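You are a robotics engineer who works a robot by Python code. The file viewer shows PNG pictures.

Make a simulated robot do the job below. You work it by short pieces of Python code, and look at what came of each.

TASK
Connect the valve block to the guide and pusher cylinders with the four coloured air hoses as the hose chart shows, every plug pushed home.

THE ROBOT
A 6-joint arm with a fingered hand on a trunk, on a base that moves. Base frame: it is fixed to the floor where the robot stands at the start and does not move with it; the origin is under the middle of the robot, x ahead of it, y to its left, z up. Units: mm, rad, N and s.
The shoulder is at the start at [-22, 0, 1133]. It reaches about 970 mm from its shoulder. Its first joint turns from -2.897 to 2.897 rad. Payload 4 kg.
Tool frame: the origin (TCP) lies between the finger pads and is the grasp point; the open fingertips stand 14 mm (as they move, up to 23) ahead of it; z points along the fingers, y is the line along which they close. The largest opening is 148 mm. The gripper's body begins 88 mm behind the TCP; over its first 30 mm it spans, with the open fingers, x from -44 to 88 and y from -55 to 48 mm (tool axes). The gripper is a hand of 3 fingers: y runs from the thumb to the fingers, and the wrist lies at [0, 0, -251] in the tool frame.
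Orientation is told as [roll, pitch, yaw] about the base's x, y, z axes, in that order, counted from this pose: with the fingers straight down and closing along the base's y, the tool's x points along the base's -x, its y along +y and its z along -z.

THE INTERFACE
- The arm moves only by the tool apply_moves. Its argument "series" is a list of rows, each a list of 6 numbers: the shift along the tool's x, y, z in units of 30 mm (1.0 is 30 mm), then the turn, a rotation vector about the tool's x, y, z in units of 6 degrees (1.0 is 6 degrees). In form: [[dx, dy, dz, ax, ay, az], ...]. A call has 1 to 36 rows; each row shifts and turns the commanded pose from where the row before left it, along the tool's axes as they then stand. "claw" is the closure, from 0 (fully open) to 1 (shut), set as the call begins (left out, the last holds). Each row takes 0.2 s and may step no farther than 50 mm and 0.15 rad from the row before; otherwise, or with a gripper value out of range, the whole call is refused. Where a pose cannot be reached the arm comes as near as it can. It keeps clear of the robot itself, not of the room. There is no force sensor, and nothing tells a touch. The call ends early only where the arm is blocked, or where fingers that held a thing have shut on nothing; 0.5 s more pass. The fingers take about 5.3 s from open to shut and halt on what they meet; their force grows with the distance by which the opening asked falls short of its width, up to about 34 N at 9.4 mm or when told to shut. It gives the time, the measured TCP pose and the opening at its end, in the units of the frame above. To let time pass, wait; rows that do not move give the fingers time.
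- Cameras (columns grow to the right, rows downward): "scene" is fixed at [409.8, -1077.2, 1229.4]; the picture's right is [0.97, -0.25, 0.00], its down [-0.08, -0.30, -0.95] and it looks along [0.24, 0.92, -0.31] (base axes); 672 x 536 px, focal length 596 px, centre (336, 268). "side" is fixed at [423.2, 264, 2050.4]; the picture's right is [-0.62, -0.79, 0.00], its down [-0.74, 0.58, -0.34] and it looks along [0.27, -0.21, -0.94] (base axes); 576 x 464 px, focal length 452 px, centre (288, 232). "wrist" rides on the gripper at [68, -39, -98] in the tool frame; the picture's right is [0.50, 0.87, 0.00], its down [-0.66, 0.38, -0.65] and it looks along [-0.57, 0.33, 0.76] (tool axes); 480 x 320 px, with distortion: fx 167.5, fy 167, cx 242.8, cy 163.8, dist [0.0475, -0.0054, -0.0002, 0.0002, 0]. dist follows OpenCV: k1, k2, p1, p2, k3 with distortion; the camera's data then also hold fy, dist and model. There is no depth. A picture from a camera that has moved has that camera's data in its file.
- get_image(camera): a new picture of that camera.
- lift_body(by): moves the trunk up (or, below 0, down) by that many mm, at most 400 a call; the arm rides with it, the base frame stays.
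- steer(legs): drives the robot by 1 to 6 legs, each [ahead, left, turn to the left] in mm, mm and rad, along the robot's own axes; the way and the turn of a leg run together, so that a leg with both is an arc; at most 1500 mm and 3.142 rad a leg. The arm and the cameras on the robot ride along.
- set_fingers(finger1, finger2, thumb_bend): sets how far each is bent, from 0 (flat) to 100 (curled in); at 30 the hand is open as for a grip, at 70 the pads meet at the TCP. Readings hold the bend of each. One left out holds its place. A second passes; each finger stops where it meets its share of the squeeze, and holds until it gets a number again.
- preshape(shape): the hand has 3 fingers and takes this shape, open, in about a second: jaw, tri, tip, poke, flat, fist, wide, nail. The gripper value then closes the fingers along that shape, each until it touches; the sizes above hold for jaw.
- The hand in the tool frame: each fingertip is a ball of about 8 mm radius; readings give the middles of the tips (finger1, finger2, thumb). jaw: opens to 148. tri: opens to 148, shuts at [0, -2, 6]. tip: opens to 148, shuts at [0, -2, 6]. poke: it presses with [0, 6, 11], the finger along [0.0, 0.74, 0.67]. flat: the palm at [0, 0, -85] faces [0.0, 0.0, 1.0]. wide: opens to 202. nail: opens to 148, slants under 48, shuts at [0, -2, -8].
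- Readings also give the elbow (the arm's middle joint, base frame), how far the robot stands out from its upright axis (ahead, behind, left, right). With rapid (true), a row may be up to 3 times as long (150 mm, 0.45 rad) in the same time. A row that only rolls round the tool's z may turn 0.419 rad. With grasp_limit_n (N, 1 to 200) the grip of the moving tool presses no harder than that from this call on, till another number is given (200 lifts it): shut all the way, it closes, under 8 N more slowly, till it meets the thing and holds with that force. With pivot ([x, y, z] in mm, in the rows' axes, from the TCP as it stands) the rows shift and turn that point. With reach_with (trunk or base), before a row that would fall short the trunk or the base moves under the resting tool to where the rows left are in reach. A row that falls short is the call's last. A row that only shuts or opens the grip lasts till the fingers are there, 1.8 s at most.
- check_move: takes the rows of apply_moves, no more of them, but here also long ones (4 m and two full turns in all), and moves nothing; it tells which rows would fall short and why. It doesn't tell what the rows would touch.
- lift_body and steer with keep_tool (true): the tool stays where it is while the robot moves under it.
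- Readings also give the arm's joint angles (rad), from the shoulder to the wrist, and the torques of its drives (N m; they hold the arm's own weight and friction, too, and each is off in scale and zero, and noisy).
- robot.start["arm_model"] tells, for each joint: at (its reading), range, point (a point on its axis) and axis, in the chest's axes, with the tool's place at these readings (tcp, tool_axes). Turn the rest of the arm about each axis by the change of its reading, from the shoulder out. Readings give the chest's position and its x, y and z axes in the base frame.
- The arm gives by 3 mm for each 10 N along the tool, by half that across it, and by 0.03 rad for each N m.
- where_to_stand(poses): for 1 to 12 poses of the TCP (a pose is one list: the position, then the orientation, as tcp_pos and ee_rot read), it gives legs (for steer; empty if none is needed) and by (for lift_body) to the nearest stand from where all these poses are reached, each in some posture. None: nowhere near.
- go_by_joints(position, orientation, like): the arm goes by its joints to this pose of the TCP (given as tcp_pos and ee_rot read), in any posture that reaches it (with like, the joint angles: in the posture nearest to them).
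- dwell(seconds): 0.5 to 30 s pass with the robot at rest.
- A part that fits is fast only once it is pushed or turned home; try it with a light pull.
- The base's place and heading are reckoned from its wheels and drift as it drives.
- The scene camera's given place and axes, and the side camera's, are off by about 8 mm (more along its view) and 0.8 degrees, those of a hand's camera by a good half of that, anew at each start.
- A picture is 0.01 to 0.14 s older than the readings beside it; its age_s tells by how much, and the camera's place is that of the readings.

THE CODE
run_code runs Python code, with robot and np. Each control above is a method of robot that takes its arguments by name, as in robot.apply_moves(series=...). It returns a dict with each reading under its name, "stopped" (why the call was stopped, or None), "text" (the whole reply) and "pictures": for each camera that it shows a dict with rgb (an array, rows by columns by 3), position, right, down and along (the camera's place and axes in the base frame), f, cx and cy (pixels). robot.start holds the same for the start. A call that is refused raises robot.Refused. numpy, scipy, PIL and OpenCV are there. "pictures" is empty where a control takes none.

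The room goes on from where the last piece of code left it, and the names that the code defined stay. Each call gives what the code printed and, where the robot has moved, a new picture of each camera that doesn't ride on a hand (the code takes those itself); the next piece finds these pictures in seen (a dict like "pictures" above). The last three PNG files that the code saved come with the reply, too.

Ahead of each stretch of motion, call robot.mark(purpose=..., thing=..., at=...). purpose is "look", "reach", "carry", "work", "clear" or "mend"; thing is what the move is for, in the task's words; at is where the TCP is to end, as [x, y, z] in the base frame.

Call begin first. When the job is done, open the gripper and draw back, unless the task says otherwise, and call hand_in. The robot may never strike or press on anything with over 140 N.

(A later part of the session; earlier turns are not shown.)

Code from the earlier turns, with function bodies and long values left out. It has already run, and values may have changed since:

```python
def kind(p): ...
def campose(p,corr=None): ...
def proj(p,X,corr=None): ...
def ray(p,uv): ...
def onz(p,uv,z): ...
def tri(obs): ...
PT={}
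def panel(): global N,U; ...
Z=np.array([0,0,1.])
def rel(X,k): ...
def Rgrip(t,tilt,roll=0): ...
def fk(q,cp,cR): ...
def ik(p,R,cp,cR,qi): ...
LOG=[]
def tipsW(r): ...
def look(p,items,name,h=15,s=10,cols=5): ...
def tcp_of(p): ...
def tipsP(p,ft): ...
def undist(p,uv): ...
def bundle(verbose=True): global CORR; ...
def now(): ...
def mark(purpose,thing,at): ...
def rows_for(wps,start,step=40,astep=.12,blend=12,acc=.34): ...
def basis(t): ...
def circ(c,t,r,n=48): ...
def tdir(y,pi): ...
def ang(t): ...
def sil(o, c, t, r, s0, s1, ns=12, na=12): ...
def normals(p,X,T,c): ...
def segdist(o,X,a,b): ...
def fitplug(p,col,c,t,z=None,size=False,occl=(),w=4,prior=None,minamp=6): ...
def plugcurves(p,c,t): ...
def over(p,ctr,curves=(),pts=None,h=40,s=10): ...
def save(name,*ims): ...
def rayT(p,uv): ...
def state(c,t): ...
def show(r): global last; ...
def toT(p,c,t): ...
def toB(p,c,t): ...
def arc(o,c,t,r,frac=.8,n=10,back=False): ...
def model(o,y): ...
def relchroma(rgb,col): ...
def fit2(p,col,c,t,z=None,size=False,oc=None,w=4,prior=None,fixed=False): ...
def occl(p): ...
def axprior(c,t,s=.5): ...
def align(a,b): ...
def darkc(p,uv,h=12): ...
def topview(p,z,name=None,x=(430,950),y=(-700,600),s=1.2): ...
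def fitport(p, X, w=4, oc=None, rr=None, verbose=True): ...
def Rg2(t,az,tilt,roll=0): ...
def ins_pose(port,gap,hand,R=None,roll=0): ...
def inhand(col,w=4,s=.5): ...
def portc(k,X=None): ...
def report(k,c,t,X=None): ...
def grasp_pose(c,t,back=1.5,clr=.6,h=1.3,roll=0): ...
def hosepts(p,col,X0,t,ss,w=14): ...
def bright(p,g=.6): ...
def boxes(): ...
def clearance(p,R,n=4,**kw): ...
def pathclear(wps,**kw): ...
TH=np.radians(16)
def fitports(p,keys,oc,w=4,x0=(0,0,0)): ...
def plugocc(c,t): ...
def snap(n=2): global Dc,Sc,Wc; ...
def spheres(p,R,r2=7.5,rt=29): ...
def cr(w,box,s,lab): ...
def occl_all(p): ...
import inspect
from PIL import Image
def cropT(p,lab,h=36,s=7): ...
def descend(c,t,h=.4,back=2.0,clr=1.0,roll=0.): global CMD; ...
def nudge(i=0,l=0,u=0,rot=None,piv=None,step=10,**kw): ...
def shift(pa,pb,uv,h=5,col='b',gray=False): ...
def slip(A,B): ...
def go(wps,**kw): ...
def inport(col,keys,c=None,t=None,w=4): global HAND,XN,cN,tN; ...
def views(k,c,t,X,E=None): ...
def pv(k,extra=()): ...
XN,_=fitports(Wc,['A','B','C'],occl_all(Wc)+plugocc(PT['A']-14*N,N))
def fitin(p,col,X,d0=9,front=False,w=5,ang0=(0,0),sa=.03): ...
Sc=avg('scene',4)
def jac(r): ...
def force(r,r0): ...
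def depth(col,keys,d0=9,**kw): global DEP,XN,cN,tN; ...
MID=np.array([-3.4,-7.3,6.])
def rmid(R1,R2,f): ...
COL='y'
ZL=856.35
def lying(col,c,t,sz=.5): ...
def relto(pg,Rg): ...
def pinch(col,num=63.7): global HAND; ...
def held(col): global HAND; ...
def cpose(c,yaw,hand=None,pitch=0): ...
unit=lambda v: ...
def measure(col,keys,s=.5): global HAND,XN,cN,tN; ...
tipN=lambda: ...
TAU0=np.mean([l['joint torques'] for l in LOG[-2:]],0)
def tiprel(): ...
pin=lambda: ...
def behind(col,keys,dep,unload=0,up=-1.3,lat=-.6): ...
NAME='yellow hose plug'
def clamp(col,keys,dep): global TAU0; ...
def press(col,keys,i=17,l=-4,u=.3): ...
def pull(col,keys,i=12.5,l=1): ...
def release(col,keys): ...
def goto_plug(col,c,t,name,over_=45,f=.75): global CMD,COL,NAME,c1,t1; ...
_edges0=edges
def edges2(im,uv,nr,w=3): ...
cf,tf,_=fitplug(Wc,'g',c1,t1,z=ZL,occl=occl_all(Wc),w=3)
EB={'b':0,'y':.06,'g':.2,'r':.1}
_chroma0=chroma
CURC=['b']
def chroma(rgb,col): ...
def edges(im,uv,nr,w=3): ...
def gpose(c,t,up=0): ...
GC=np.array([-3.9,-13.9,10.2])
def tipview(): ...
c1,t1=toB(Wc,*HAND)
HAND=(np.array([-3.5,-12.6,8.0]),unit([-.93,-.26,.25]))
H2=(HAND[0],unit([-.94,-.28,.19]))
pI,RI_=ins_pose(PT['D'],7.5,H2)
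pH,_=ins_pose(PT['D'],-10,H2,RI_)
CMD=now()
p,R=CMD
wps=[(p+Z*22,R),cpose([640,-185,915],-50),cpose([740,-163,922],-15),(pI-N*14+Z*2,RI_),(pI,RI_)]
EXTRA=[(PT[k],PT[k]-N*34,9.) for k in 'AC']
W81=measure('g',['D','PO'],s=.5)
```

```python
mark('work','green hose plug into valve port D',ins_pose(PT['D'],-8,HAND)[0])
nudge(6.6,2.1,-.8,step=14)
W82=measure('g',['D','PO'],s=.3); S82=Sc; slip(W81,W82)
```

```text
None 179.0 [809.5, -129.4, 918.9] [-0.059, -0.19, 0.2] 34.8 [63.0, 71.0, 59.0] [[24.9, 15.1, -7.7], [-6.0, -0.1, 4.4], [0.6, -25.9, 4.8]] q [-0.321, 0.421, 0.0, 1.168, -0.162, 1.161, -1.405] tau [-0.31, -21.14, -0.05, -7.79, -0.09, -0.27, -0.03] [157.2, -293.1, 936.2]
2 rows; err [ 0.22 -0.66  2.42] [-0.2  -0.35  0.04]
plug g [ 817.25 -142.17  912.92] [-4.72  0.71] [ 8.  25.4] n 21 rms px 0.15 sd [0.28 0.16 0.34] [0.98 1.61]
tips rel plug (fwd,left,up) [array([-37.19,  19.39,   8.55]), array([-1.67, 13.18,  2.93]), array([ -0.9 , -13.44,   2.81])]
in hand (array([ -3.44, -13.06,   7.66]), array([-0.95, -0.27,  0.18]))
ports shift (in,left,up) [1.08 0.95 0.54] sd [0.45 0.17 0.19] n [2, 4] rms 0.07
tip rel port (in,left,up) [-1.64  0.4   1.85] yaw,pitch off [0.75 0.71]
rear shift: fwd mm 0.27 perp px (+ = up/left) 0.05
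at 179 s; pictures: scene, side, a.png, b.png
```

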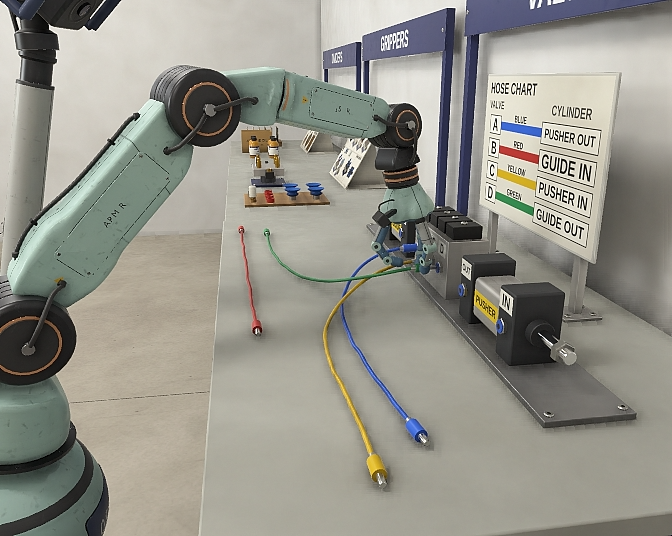

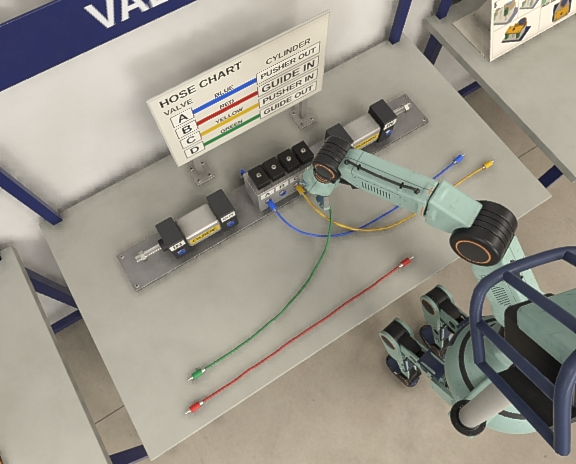

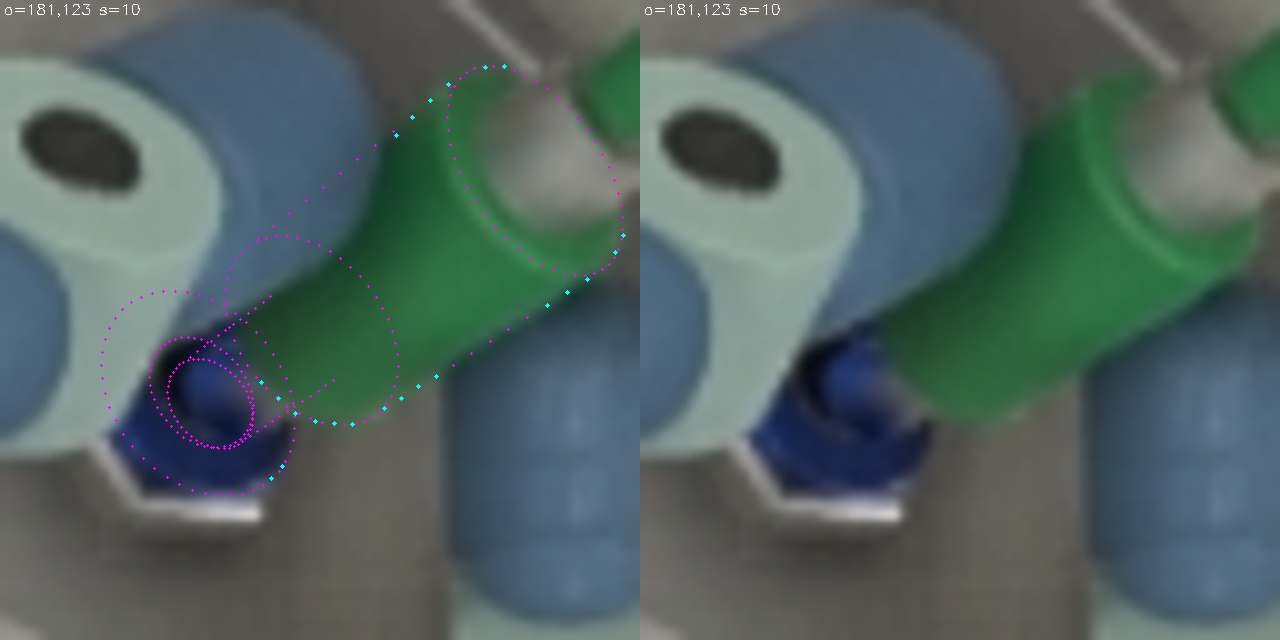

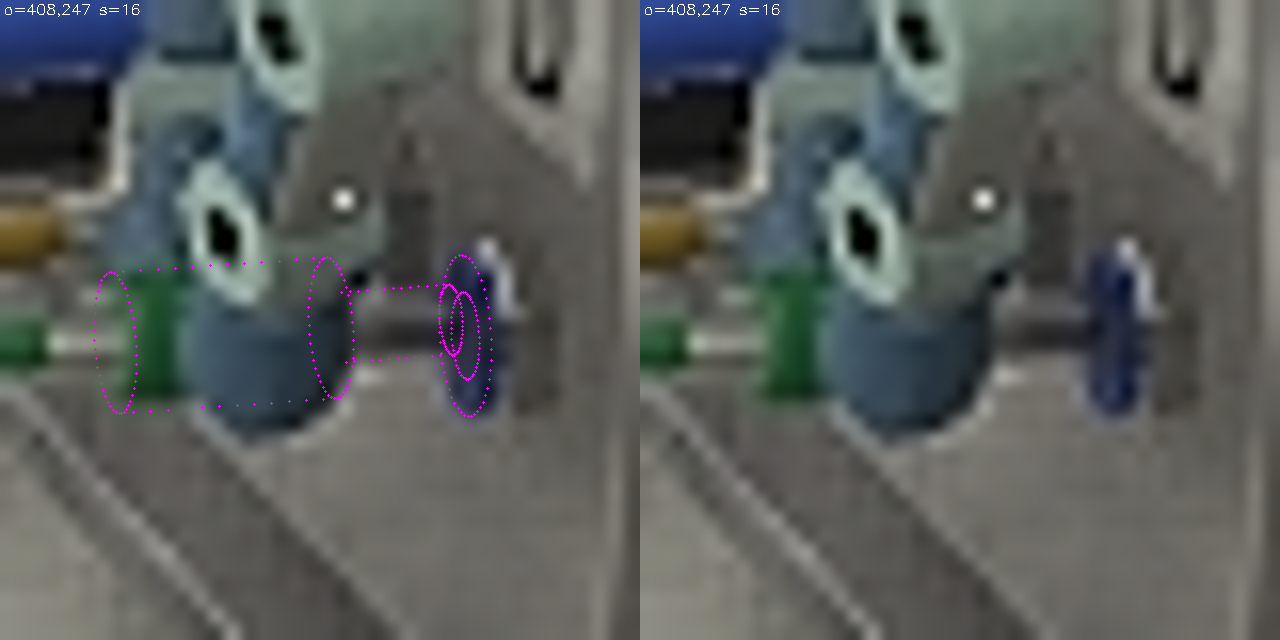

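```python
def thumbshift(Sa,Wa,Sb):
    o,R=tcp_of(Wa); r=-Wa['ft'][2][1]; q=proj(Sa,o+R@np.array([8,-(14.5+.82*r),-14.3])); d=shift(Sa,Sb,q,4,gray=True); return d
nudge(.3,-.4,-2.0,step=14)
W83=measure('g',['D','PO'],s=.3); S83=Sc; print(thumbshift(S82,W82,S83))
```

```text
None 179.7 [810.9, -129.0, 917.3] [-0.059, -0.19, 0.2] 35.0 [63.0, 71.0, 59.0] [[24.9, 15.1, -7.7], [-6.0, -0.1, 4.4], [0.6, -25.9, 4.8]] q [-0.319, 0.422, 0.0, 1.168, -0.162, 1.157, -1.407] tau [-0.33, -20.97, -0.3, -8.26, -0.11, -0.2, -0.05] [157.3, -293.0, 936.2]
1 rows; err [-0.22 -0.65  1.67] [-0.32 -0.32  0.08]
plug g [ 817.1  -142.68  910.15] [-4.46  0.77] [ 8.  25.4] n 21 rms px 0.15 sd [0.31 0.17 0.37] [0.94 1.59]
tips rel plug (fwd,left,up) [array([-37.25,  19.63,   8.61]), array([-1.75, 13.28,  2.96]), array([ -1.08, -13.34,   2.89])]
in hand (array([ -3.54, -13.18,   7.73]), array([-0.95, -0.27,  0.18]))
ports shift (in,left,up) [ 0.69  0.15 -0.49] sd [0.62 0.2  0.23] n [1, 3] rms 0.1
tip rel port (in,left,up) [-1.36  0.79  0.14] yaw,pitch off [1.01 0.77]
[0.54 1.16]
at 182 s; pictures: scene, side, a.png, b.png
```

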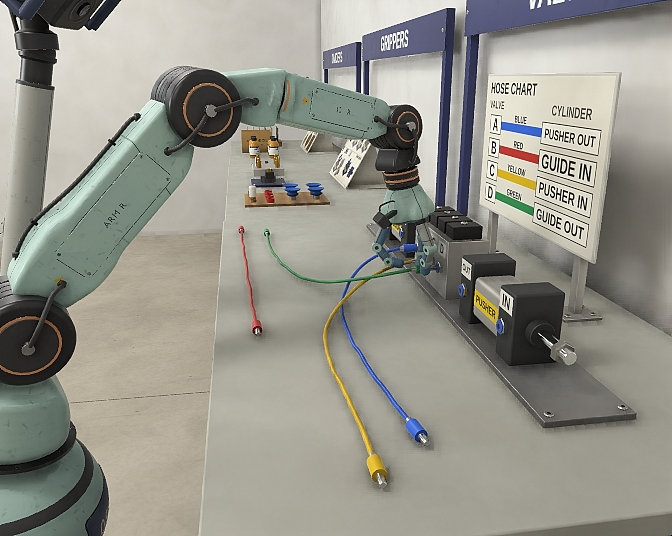

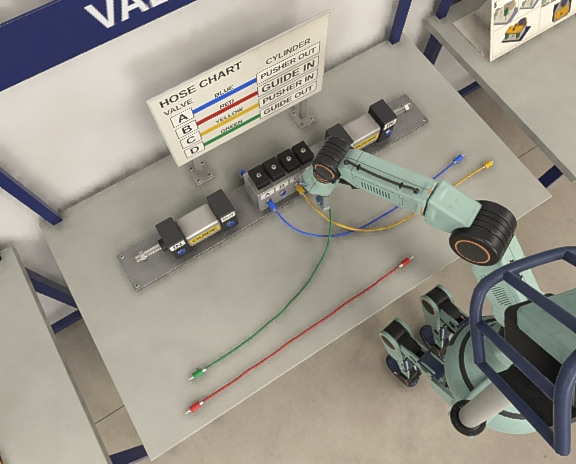

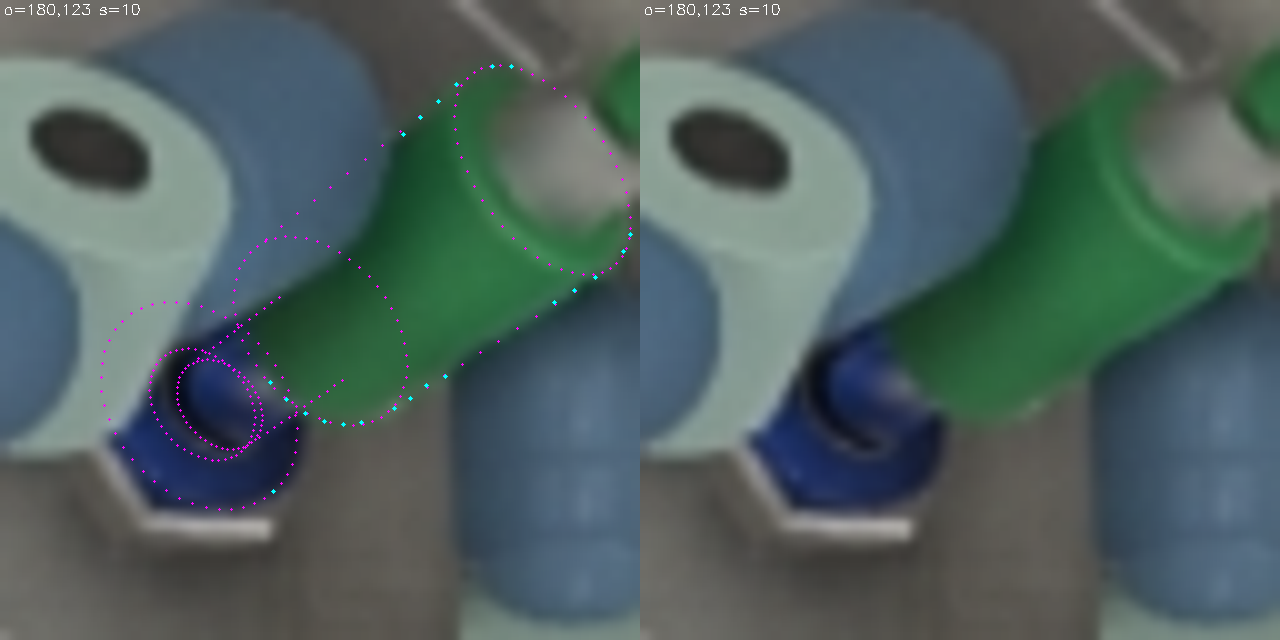

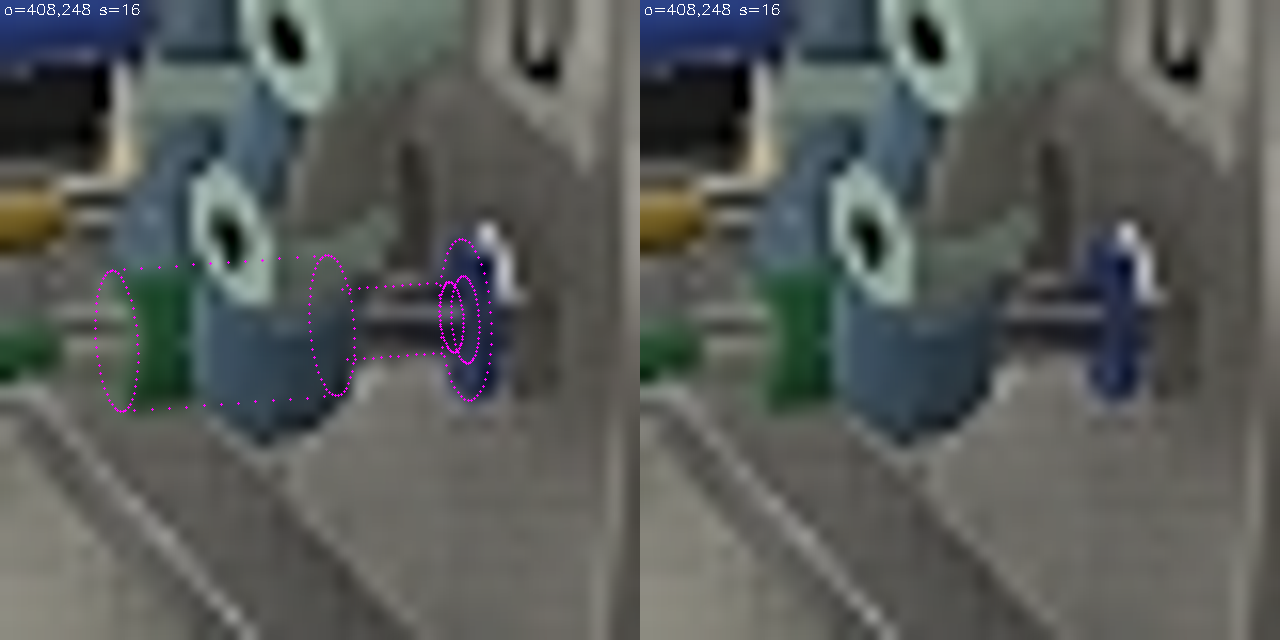

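```python
def slip(A,B):
    c,t=toB(A,*HAND); o,_=campose(A); v=np.cross(t,c-o); v/=np.linalg.norm(v)
    q=[proj(A,c-t*12.2+s*7*v) for s in(1,-1)]; q=min(q,key=lambda x:x[1]); ax=proj(A,c-t*12)-proj(A,c-t*13); sc=np.linalg.norm(ax); ax/=sc
    d=shift(A,B,q,4,col=COL); print('rear shift: fwd mm',round(d@ax/sc,2),'perp px (+ = up/left)',round(d@[ax[1],-ax[0]],2)); return d@ax/sc
def enter(keys,i,l,u,more=6.5):
    global TAU0,HAND
    TAU0=np.mean([x['joint torques'] for x in LOG[-2:]],0); Wa=Wc; H=HAND
    nudge(i,l,u,step=20); snap(); f=force(last,TAU0); s=slip(Wa,Wc); print('force',f)
    if f[0]<2.0 and s>-.8 and more:
        nudge(more,-.3,-.3,step=12); print('force',force(last,TAU0))
    measure(COL,keys,s=1); slip(Wa,Wc)
enter(['D','PO'],4,-.55,0)
```

```text
None 186.9 [813.6, -130.7, 916.1] [-0.059, -0.188, 0.198] 35.0 [63.0, 71.0, 59.0] [[24.9, 15.1, -7.7], [-6.0, -0.1, 4.4], [0.6, -25.9, 4.8]] q [-0.318, 0.431, 0.0, 1.154, -0.161, 1.164, -1.41] tau [-0.48, -21.9, -0.37, -8.33, -0.2, -0.55, 0.0] [157.2, -293.1, 936.2]
1 rows; err [-0.83 -0.45 -0.01] [-0.29 -0.23  0.03]
rear shift: fwd mm -0.6 perp px (+ = up/left) -0.04
force [1.03 0.2  0.52]
None 187.6 [818.2, -132.0, 916.7] [-0.061, -0.186, 0.197] 35.0 [63.0, 72.0, 59.0] [[24.9, 15.1, -7.7], [-4.0, -0.1, 3.0], [0.6, -25.9, 4.8]] q [-0.314, 0.449, 0.0, 1.124, -0.159, 1.178, -1.415] tau [0.18, -21.49, -0.35, -9.64, -0.5, -1.24, -0.07] [158.1, -294.8, 934.9]
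2 rows; err [-2.86  0.06  3.31] [-0.38 -0.23 -0.1 ]
force [4.3  0.3  0.92]
plug g [ 822.42 -143.6   911.05] [-5.86  3.34] [ 8.  25.4] n 22 rms px 0.13 sd [0.52 0.23 0.57] [1.21 2.26]
tips rel plug (fwd,left,up) [array([-34.7 ,  18.85,  10.62]), array([-1.47, 12.67,  4.46]), array([  1.85, -13.36,   3.24])]
in hand (array([ -1.12, -12.44,   7.68]), array([-0.95, -0.29,  0.14]))
ports shift (in,left,up) [0.16 0.51 1.22] sd [0.96 1.11 1.14] n [0, 2] rms 0.06
tip rel port (in,left,up) [ 4.51 -0.64  0.53] yaw,pitch off [-0.39  3.34]
rear shift: fwd mm -2.77 perp px (+ = up/left) -0.57
at 188 s; pictures: scene, side, a.png, b.png
```

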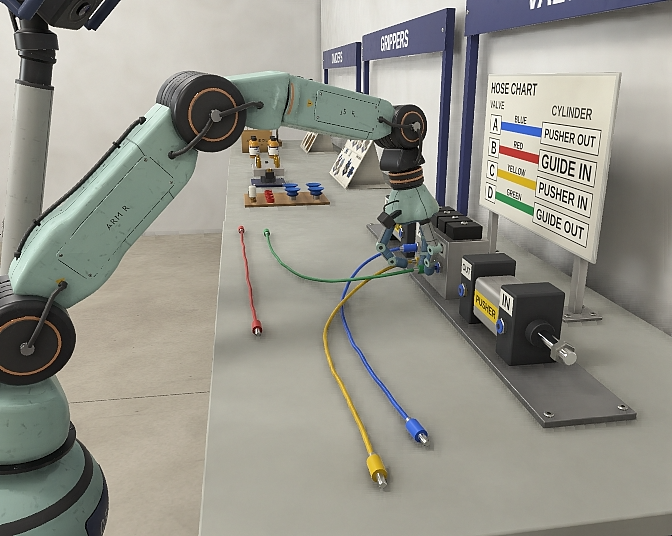

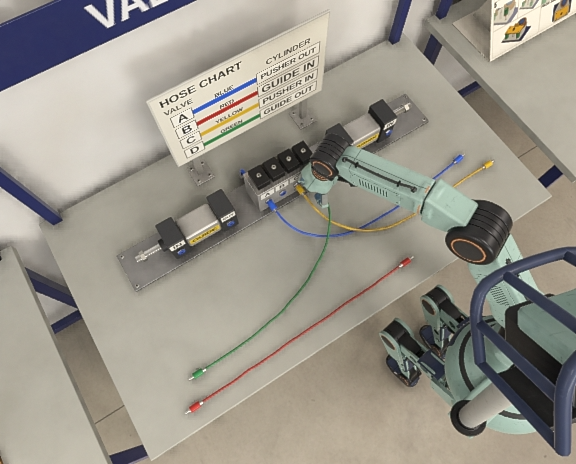

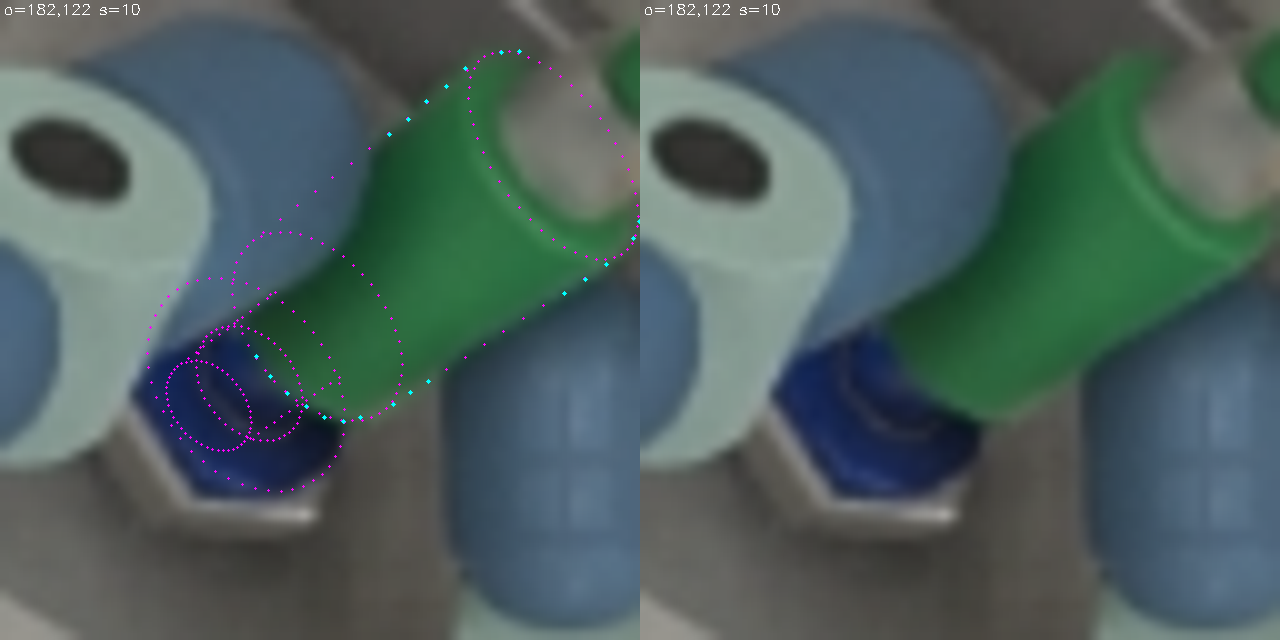

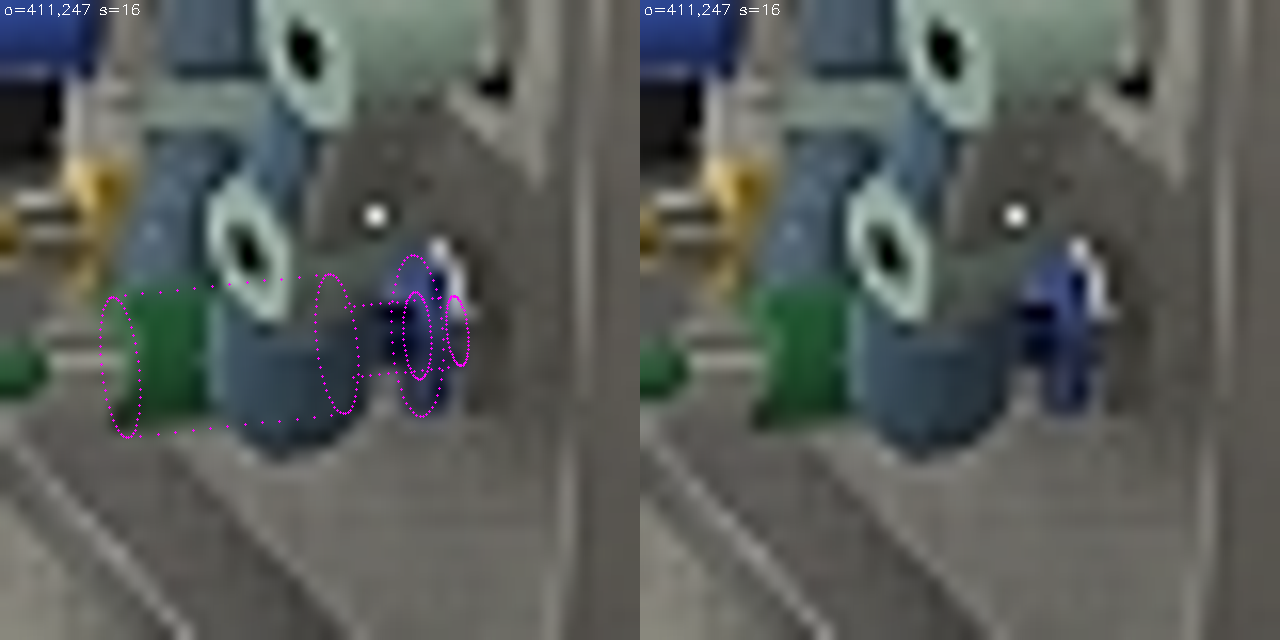

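```python
Wa=Wc
nudge(3,-.3,-.4,step=20); print('force',force(last,TAU0))
W84=measure('g',['D','PO'],s=1); slip(Wa,Wc)
```

```text
None 188.1 [821.2, -131.7, 917.0] [-0.06, -0.188, 0.199] 34.8 [63.0, 73.0, 59.0] [[24.9, 15.1, -7.7], [-3.0, 0.4, 3.3], [0.6, -25.9, 4.8]] q [-0.311, 0.461, 0.0, 1.101, -0.157, 1.187, -1.421] tau [0.12, -21.98, -0.21, -8.63, -0.56, -1.07, -0.07] [158.4, -294.7, 934.9]
1 rows; err [-1.51 -1.36  2.73] [-0.29 -0.19 -0.06]
force [ 3.56 -0.27  0.02]
plug g [ 824.21 -145.5   907.61] [-6.31  9.5 ] [ 8.  25.4] n 24 rms px 0.15 sd [0.42 0.19 0.45] [1.59 2.94]
tips rel plug (fwd,left,up) [array([-30.63,  18.71,  16.36]), array([ 0.7 , 13.01,  6.28]), array([  5.17, -13.17,   4.97])]
in hand (array([  1.73, -11.74,   9.59]), array([-0.95, -0.3 ,  0.03]))
ports shift (in,left,up) [0. 0. 0.] sd [1. 3. 3.] n [0, 0] rms nan
tip rel port (in,left,up) [ 6.31 -2.05  1.18] yaw,pitch off [-0.84  9.5 ]
rear shift: fwd mm -3.81 perp px (+ = up/left) -1.96
at 188 s; pictures: scene, side, a.png, b.png
```

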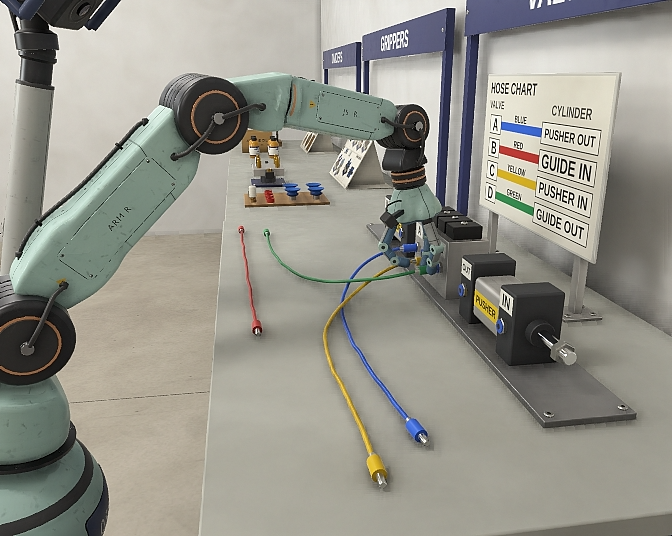

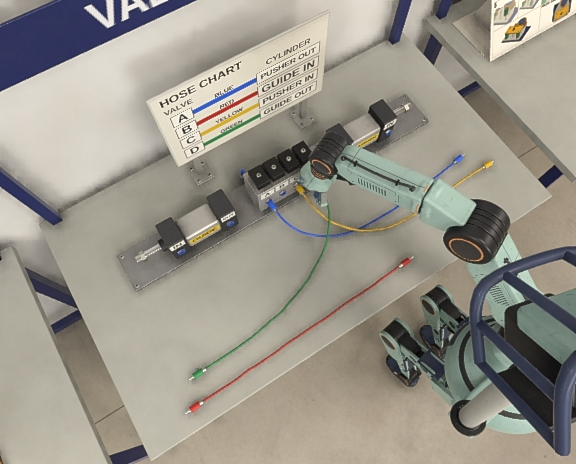

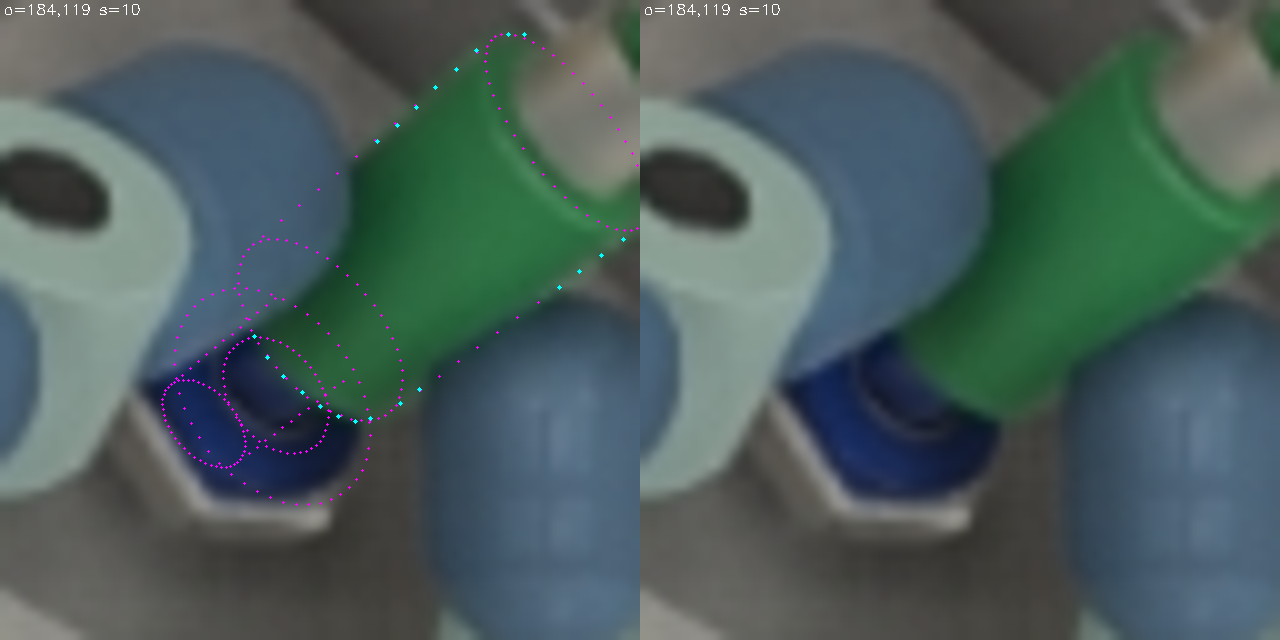

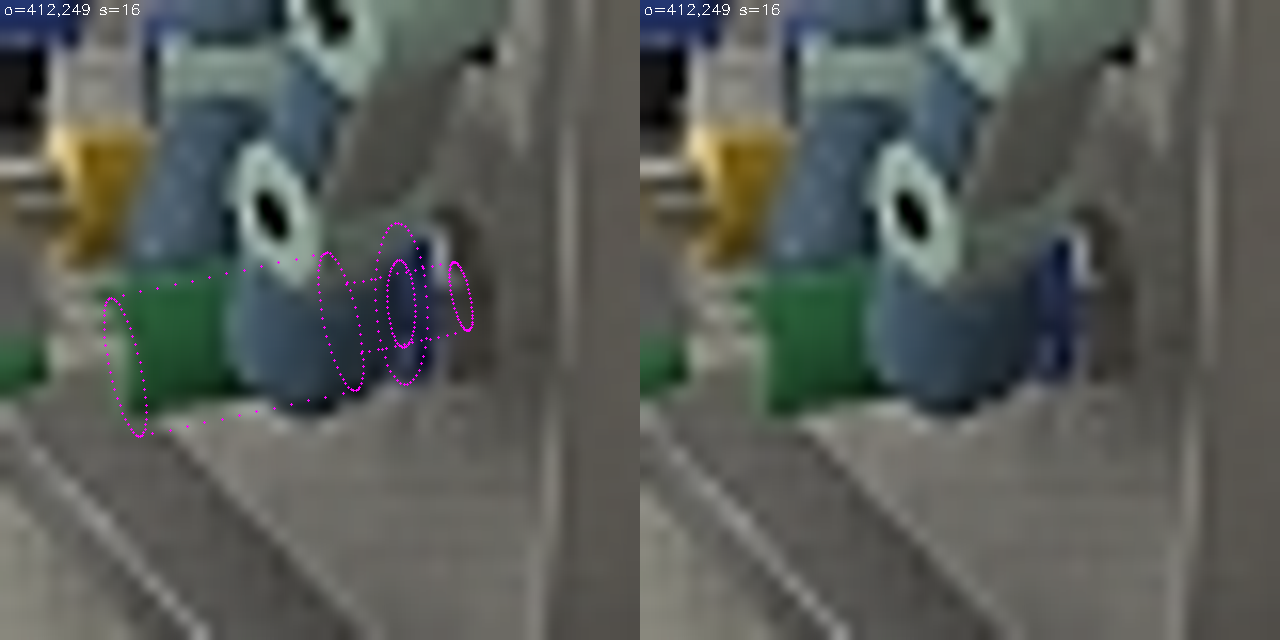

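```python
src=inspect.getsource(fitports).replace('amp>8','amp>3.5'); exec(src)
def depth(col,keys,d0=9,**kw):
    global XN,cN,tN,DEP
    snap(); XN,_=fitports(Wc,keys,occl_all(Wc)+plugocc(PT[keys[0]]-(26.9-d0)*N,N)+EXTRA); cN,tN,E,DEP=fitin(Wc,col,XN,d0,**kw)
    B=np.array([N,U,Z]); p,R=tcp_of(Wc)
    print('tips rel port',[B@(x-XN) for x in tipsP(Wc,Wc['ft'])[1:]],'force',force(last,TAU0),'mid',B@(p+R@MID-XN),'ferrule',B@(cN-19*tN-XN))
    m=PT[keys[0]]-N*16
    save('a.png',over(Wc,m,plugcurves(Wc,cN,tN)+portc(keys[0],XN),E,h=32,s=8),over(Sc,m,plugcurves(Sc,cN+PT[keys[0]]-XN,tN)+portc(keys[0],PT[keys[0]]),h=20,s=13),over(Sc,m,h=20,s=13)); return Wc
mark('reach',NAME+', ferrule behind the sleeve',now()[0]-N*22-Z*5-U*5)
nudge(-2.8,.3,0,step=20); print(force(last,TAU0))
show(robot.set_fingers(finger2=69.6,thumb_bend=57.5))
W85=depth('g',['D','PO'],d0=6,front=True,ang0=(0,.08),sa=.06)
```

```text
None 188.6 [821.0, -131.6, 917.8] [-0.06, -0.19, 0.201] 35.0 [63.0, 72.0, 59.0] [[24.9, 15.1, -7.7], [-3.4, -0.4, 2.5], [0.6, -25.9, 4.8]] q [-0.312, 0.452, 0.0, 1.115, -0.159, 1.178, -1.419] tau [-0.78, -20.51, -0.39, -6.64, -0.09, 0.22, 0.0] [157.5, -294.5, 935.0]
1 rows; err [-0.71  0.1   2.62] [-0.31 -0.49  0.06]
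[-1.65 -0.59 -1.67]
None 189.4 [820.2, -131.3, 916.1] [-0.06, -0.188, 0.201] 40.2 [63.0, 68.0, 56.0] [[24.9, 15.1, -7.7], [-10.6, 5.5, 6.9], [0.8, -32.5, 5.1]] q [-0.312, 0.452, 0.0, 1.117, -0.159, 1.176, -1.419] tau [-0.73, -21.41, -0.26, -8.26, -0.09, -0.19, -0.01] [157.4, -294.6, 935.0]
ports shift (in,left,up) [-0.71 -0.24  1.84] sd [0.78 0.35 0.66] n [19, 0] rms 0.15
depth 7.29 +- 0.27 yaw,pitch [-1.19  8.44] off [ 0.31 -0.85] n [12, 12, 24, 8] rms 0.23
tips rel port [array([-14.68,  20.42,  -1.6 ]), array([-15.1 , -19.25,   0.32])] force [-0.35  0.09  0.76] mid [-18.04   6.1   -1.3 ] ferrule [-38.15   1.17  -7.06]
at 189 s; pictures: scene, side, a.png
```

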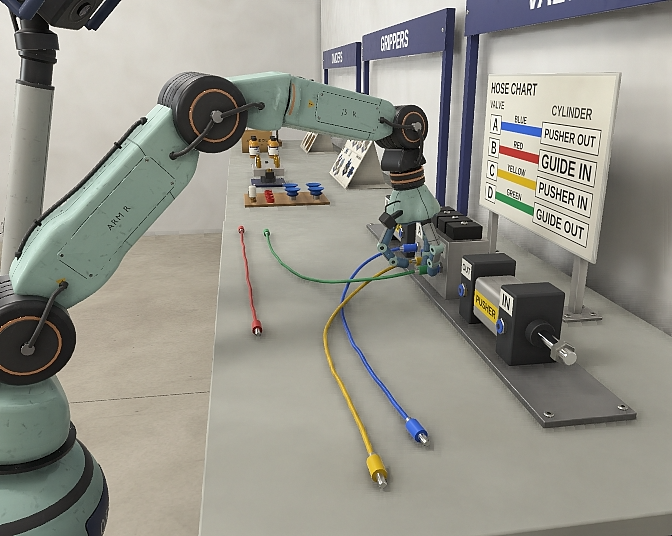

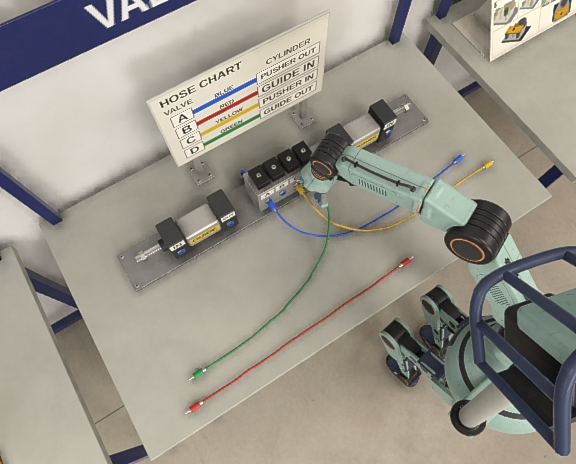

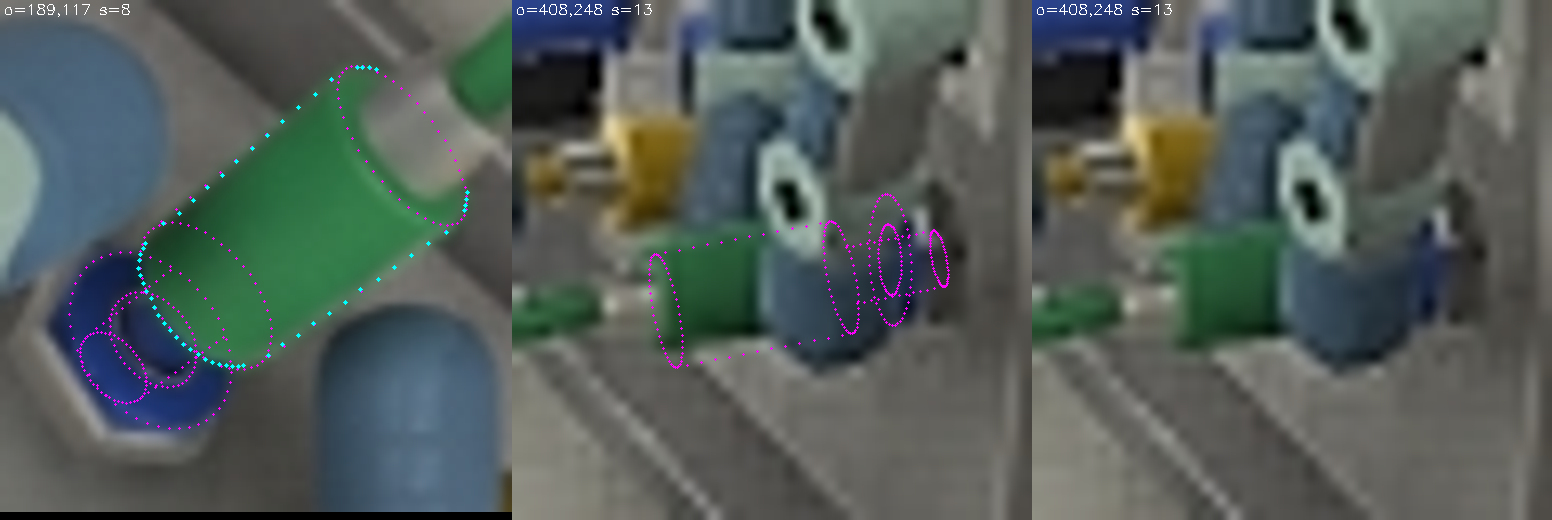

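```python
pc,Rc=CMD
go([(pc-N*17-U*3-Z*1.5,Rc),(pc-N*22.2-U*6.1-Z*1.9,Rc)],step=18,blend=2)
W86=depth('g',['D','PO'],d0=6,front=True,ang0=(0,.08),sa=.04)
```

```text
None 190.3 [797.1, -134.9, 914.4] [-0.06, -0.19, 0.201] 40.2 [63.0, 69.0, 56.0] [[24.9, 15.1, -7.7], [-8.9, 4.8, 6.4], [-0.6, -33.0, 5.0]] q [-0.319, 0.382, 0.0, 1.25, -0.166, 1.117, -1.401] tau [-0.61, -19.62, -0.29, -8.27, -0.07, -0.14, -0.03] [157.2, -294.6, 935.0]
3 rows; err [-0.25  1.36  1.93] [-0.25 -0.46  0.14]
ports shift (in,left,up) [0.7  1.34 0.69] sd [0.21 0.1  0.12] n [9, 14] rms 0.32
depth 6.76 +- 0.53 yaw,pitch [-2.39  8.57] off [-0.08 -0.12] n [12, 12, 24, 4] rms 0.18
tips rel port [array([-40.16,  12.96,  -2.51]), array([-37.56, -25.62,  -0.43])] force [ 0.02  0.2  -0.43] mid [-41.99  -0.21  -2.43] ferrule [-38.63   1.67  -6.45]
at 190 s; pictures: scene, side, a.png
```

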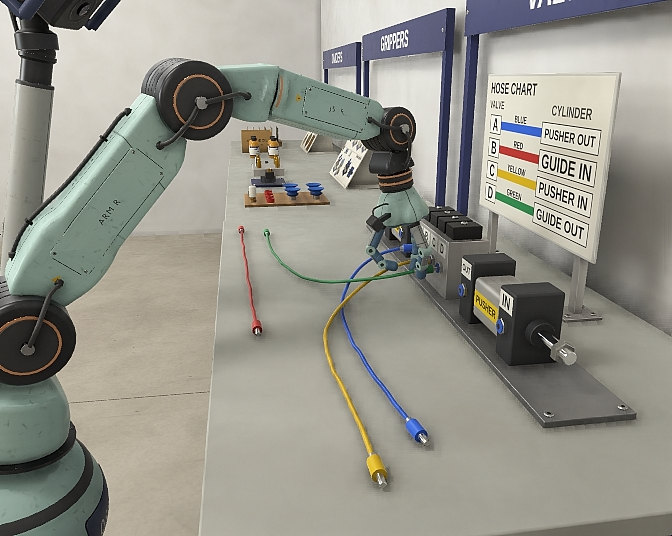

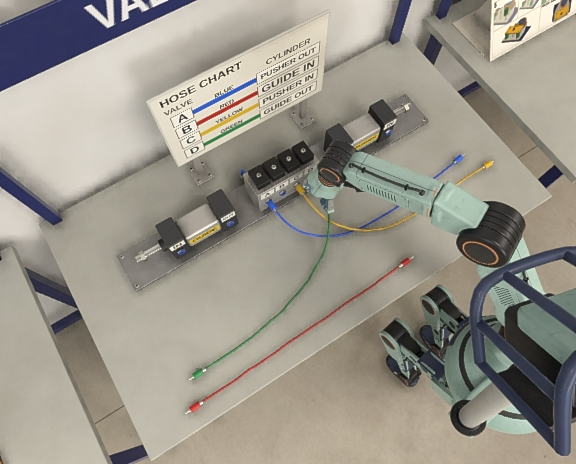

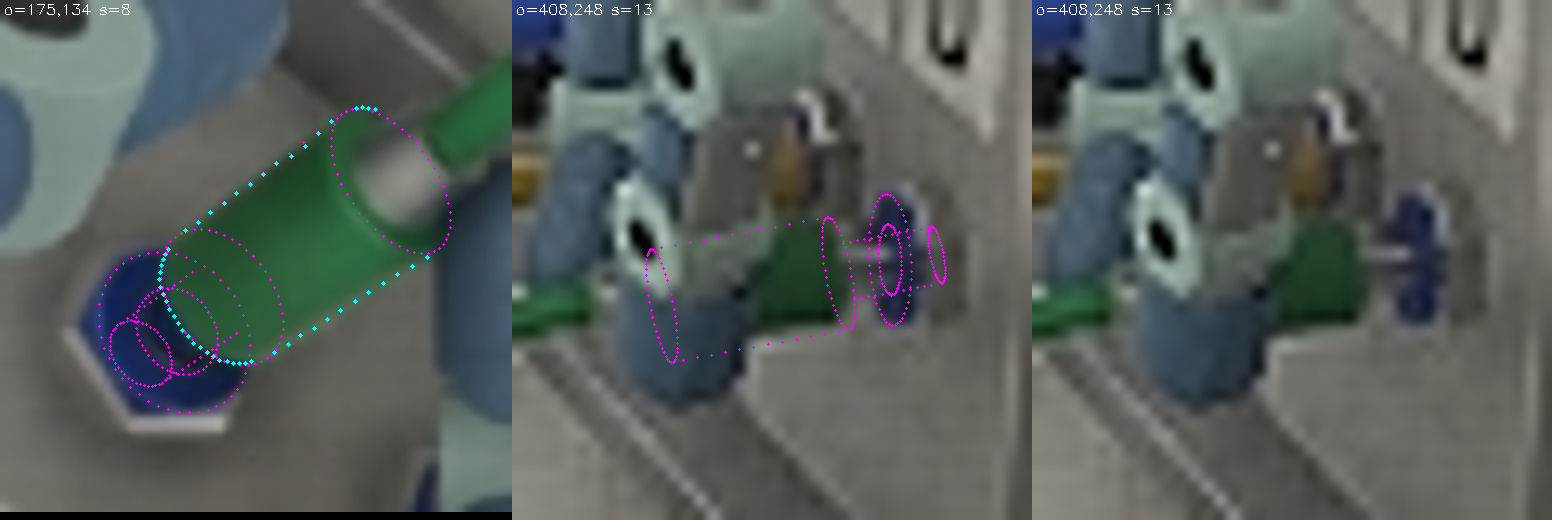

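```python
nudge(2.8,0,-.8,step=20)
if clamp('g',['D','PO'],6): press('g',['D','PO'],i=19,l=-3.2,u=1.8)
```

```text
None 191.0 [800.7, -136.5, 914.0] [-0.06, -0.19, 0.201] 40.2 [63.0, 69.0, 56.0] [[24.9, 15.1, -7.7], [-8.3, 5.9, 6.3], [-0.6, -33.0, 5.0]] q [-0.316, 0.391, 0.0, 1.234, -0.162, 1.122, -1.405] tau [-0.21, -20.45, -0.19, -8.23, -0.37, -0.24, 0.06] [157.2, -294.5, 935.0]
1 rows; err [-1.06  0.63  1.28] [-0.13 -0.35  0.09]
None 192.3 [800.4, -137.0, 914.2] [-0.06, -0.188, 0.199] 25.4 [63.0, 70.0, 68.0] [[24.9, 15.1, -7.7], [-4.9, 7.0, 4.8], [-0.3, -12.3, 7.1]] q [-0.316, 0.391, 0.0, 1.236, -0.164, 1.124, -1.405] tau [-1.02, -20.78, -0.4, -8.21, 0.03, -0.69, -0.04] [157.1, -294.7, 935.0]
force [ 1.09  1.67 -0.41] d 19.973482420449372
ports shift (in,left,up) [-0.5   1.1   0.88] sd [0.22 0.12 0.15] n [8, 15] rms 0.35
depth 3.60 +- 0.74 yaw,pitch [-0.14 -0.22] off [-0.16 -0.11] n [0, 12, 6, 0] rms 0.1
tips rel port [array([-41.73,  12.87,  -2.44]), array([-40.21,  -6.95,  -4.42])] force [ 1.09  1.67 -0.41] mid [-38.91  -1.27  -3.05] ferrule [-42.3   -0.05   0.06]
None 194.1 [817.0, -138.0, 915.4] [-0.059, -0.186, 0.199] 29.8 [63.0, 74.0, 66.0] [[24.9, 15.1, -7.7], [4.1, 7.3, 0.0], [0.6, -19.1, 8.4]] q [-0.3, 0.443, 0.0, 1.138, -0.152, 1.169, -1.431] tau [1.32, -22.26, -0.24, -9.97, -0.97, -1.74, -0.08] [157.2, -293.7, 936.1]
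6 rows; err [-2.31  0.51  2.54] [-0.26 -0.1   0.07]
ports shift (in,left,up) [ 0.64 -1.07  0.52] sd [1.05 0.72 0.97] n [0, 22] rms 0.3
depth 10.85 +- 0.64 yaw,pitch [-3.19  0.43] off [0.01 0.74] n [2, 4, 13, 4] rms 0.33
tips rel port [array([-33.89,   7.96,   3.08]), array([-21.57, -16.37,  -2.95])] force [ 6.48 -0.58  1.15] mid [-21.58  -3.91  -0.56] ferrule [-34.98   2.26   0.44]
at 195 s; pictures: scene, side, a.png
```

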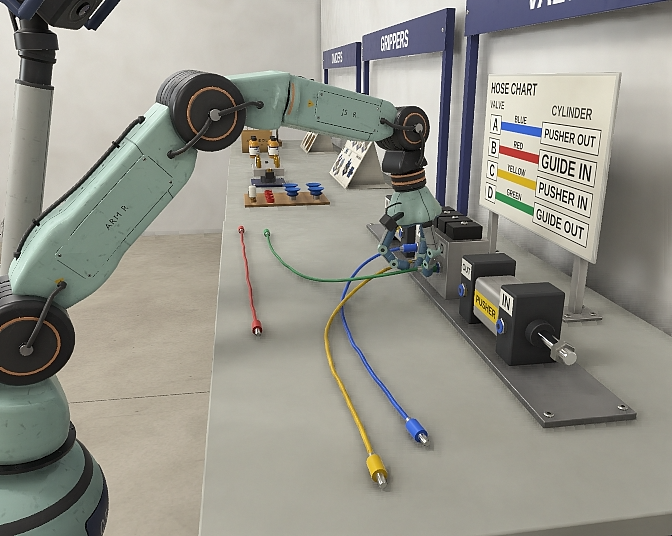

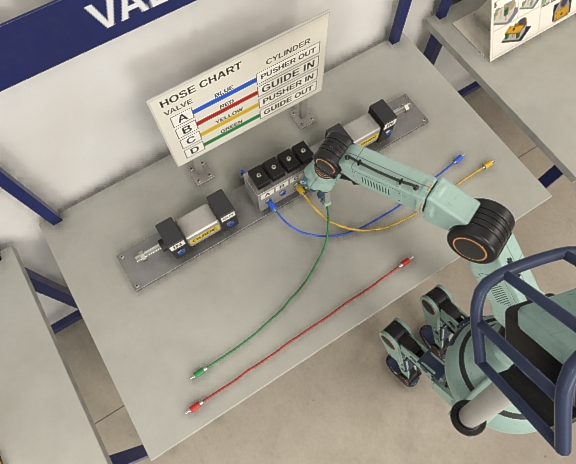

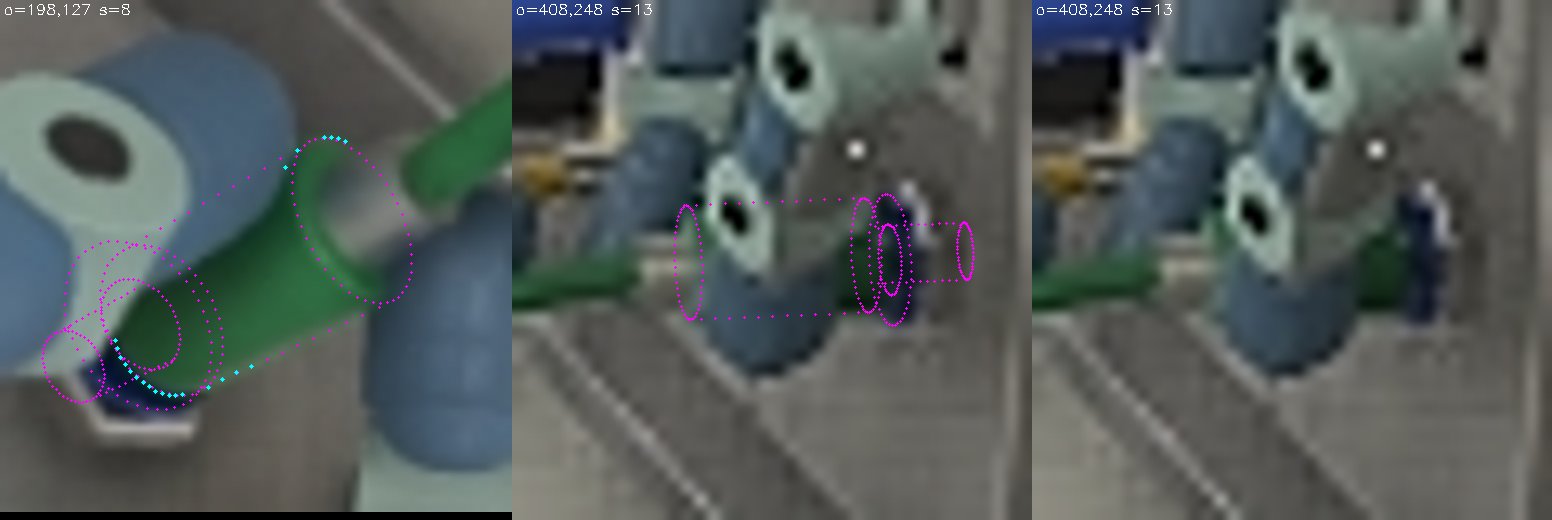

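```python
mark('mend',NAME+', ferrule behind the sleeve',now()[0]-N*12)
nudge(-5.5,2.2,0,step=20); print(force(last,TAU0))
show(robot.set_fingers(finger2=67.5,thumb_bend=61.5))
W87=depth('g',['D','PO'],d0=11,front=True,sa=.02)
```

```text
None 195.2 [816.4, -138.1, 914.1] [-0.061, -0.191, 0.201] 26.6 [63.0, 67.0, 67.0] [[24.2, 14.5, -9.1], [-9.8, 8.7, 6.9], [-0.6, -15.4, 7.4]] q [-0.302, 0.431, 0.0, 1.161, -0.157, 1.154, -1.426] tau [-2.61, -20.88, -0.17, -7.5, 0.67, -0.12, 0.04] [159.3, -294.6, 935.1]
1 rows; err [ 0.96  0.12 -0.18] [-0.37 -0.3   0.06]
[-2.23  3.18 -0.1 ]
None 196.6 [814.1, -135.7, 914.2] [-0.059, -0.19, 0.201] 35.2 [63.0, 67.0, 61.0] [[24.6, 13.6, -8.7], [-12.2, 6.5, 6.1], [0.0, -25.8, 6.0]] q [-0.305, 0.431, 0.0, 1.162, -0.157, 1.154, -1.422] tau [-0.63, -20.89, -0.16, -7.89, -0.12, -0.18, 0.0] [159.0, -294.1, 935.1]
ports shift (in,left,up) [ 0.35 -0.54 -0.18] sd [0.97 0.69 0.87] n [0, 13] rms 0.34
depth 12.05 +- 0.40 yaw,pitch [-1.27  0.6 ] off [0.12 0.25] n [11, 12, 18, 8] rms 0.23
tips rel port [array([-20.26,  15.18,  -1.09]), array([-22.7 , -19.26,  -1.34])] force [-0.5   0.25  0.1 ] mid [-24.69  -0.56  -1.81] ferrule [-33.84   1.01  -0.17]
at 197 s; pictures: scene, side, a.png
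```

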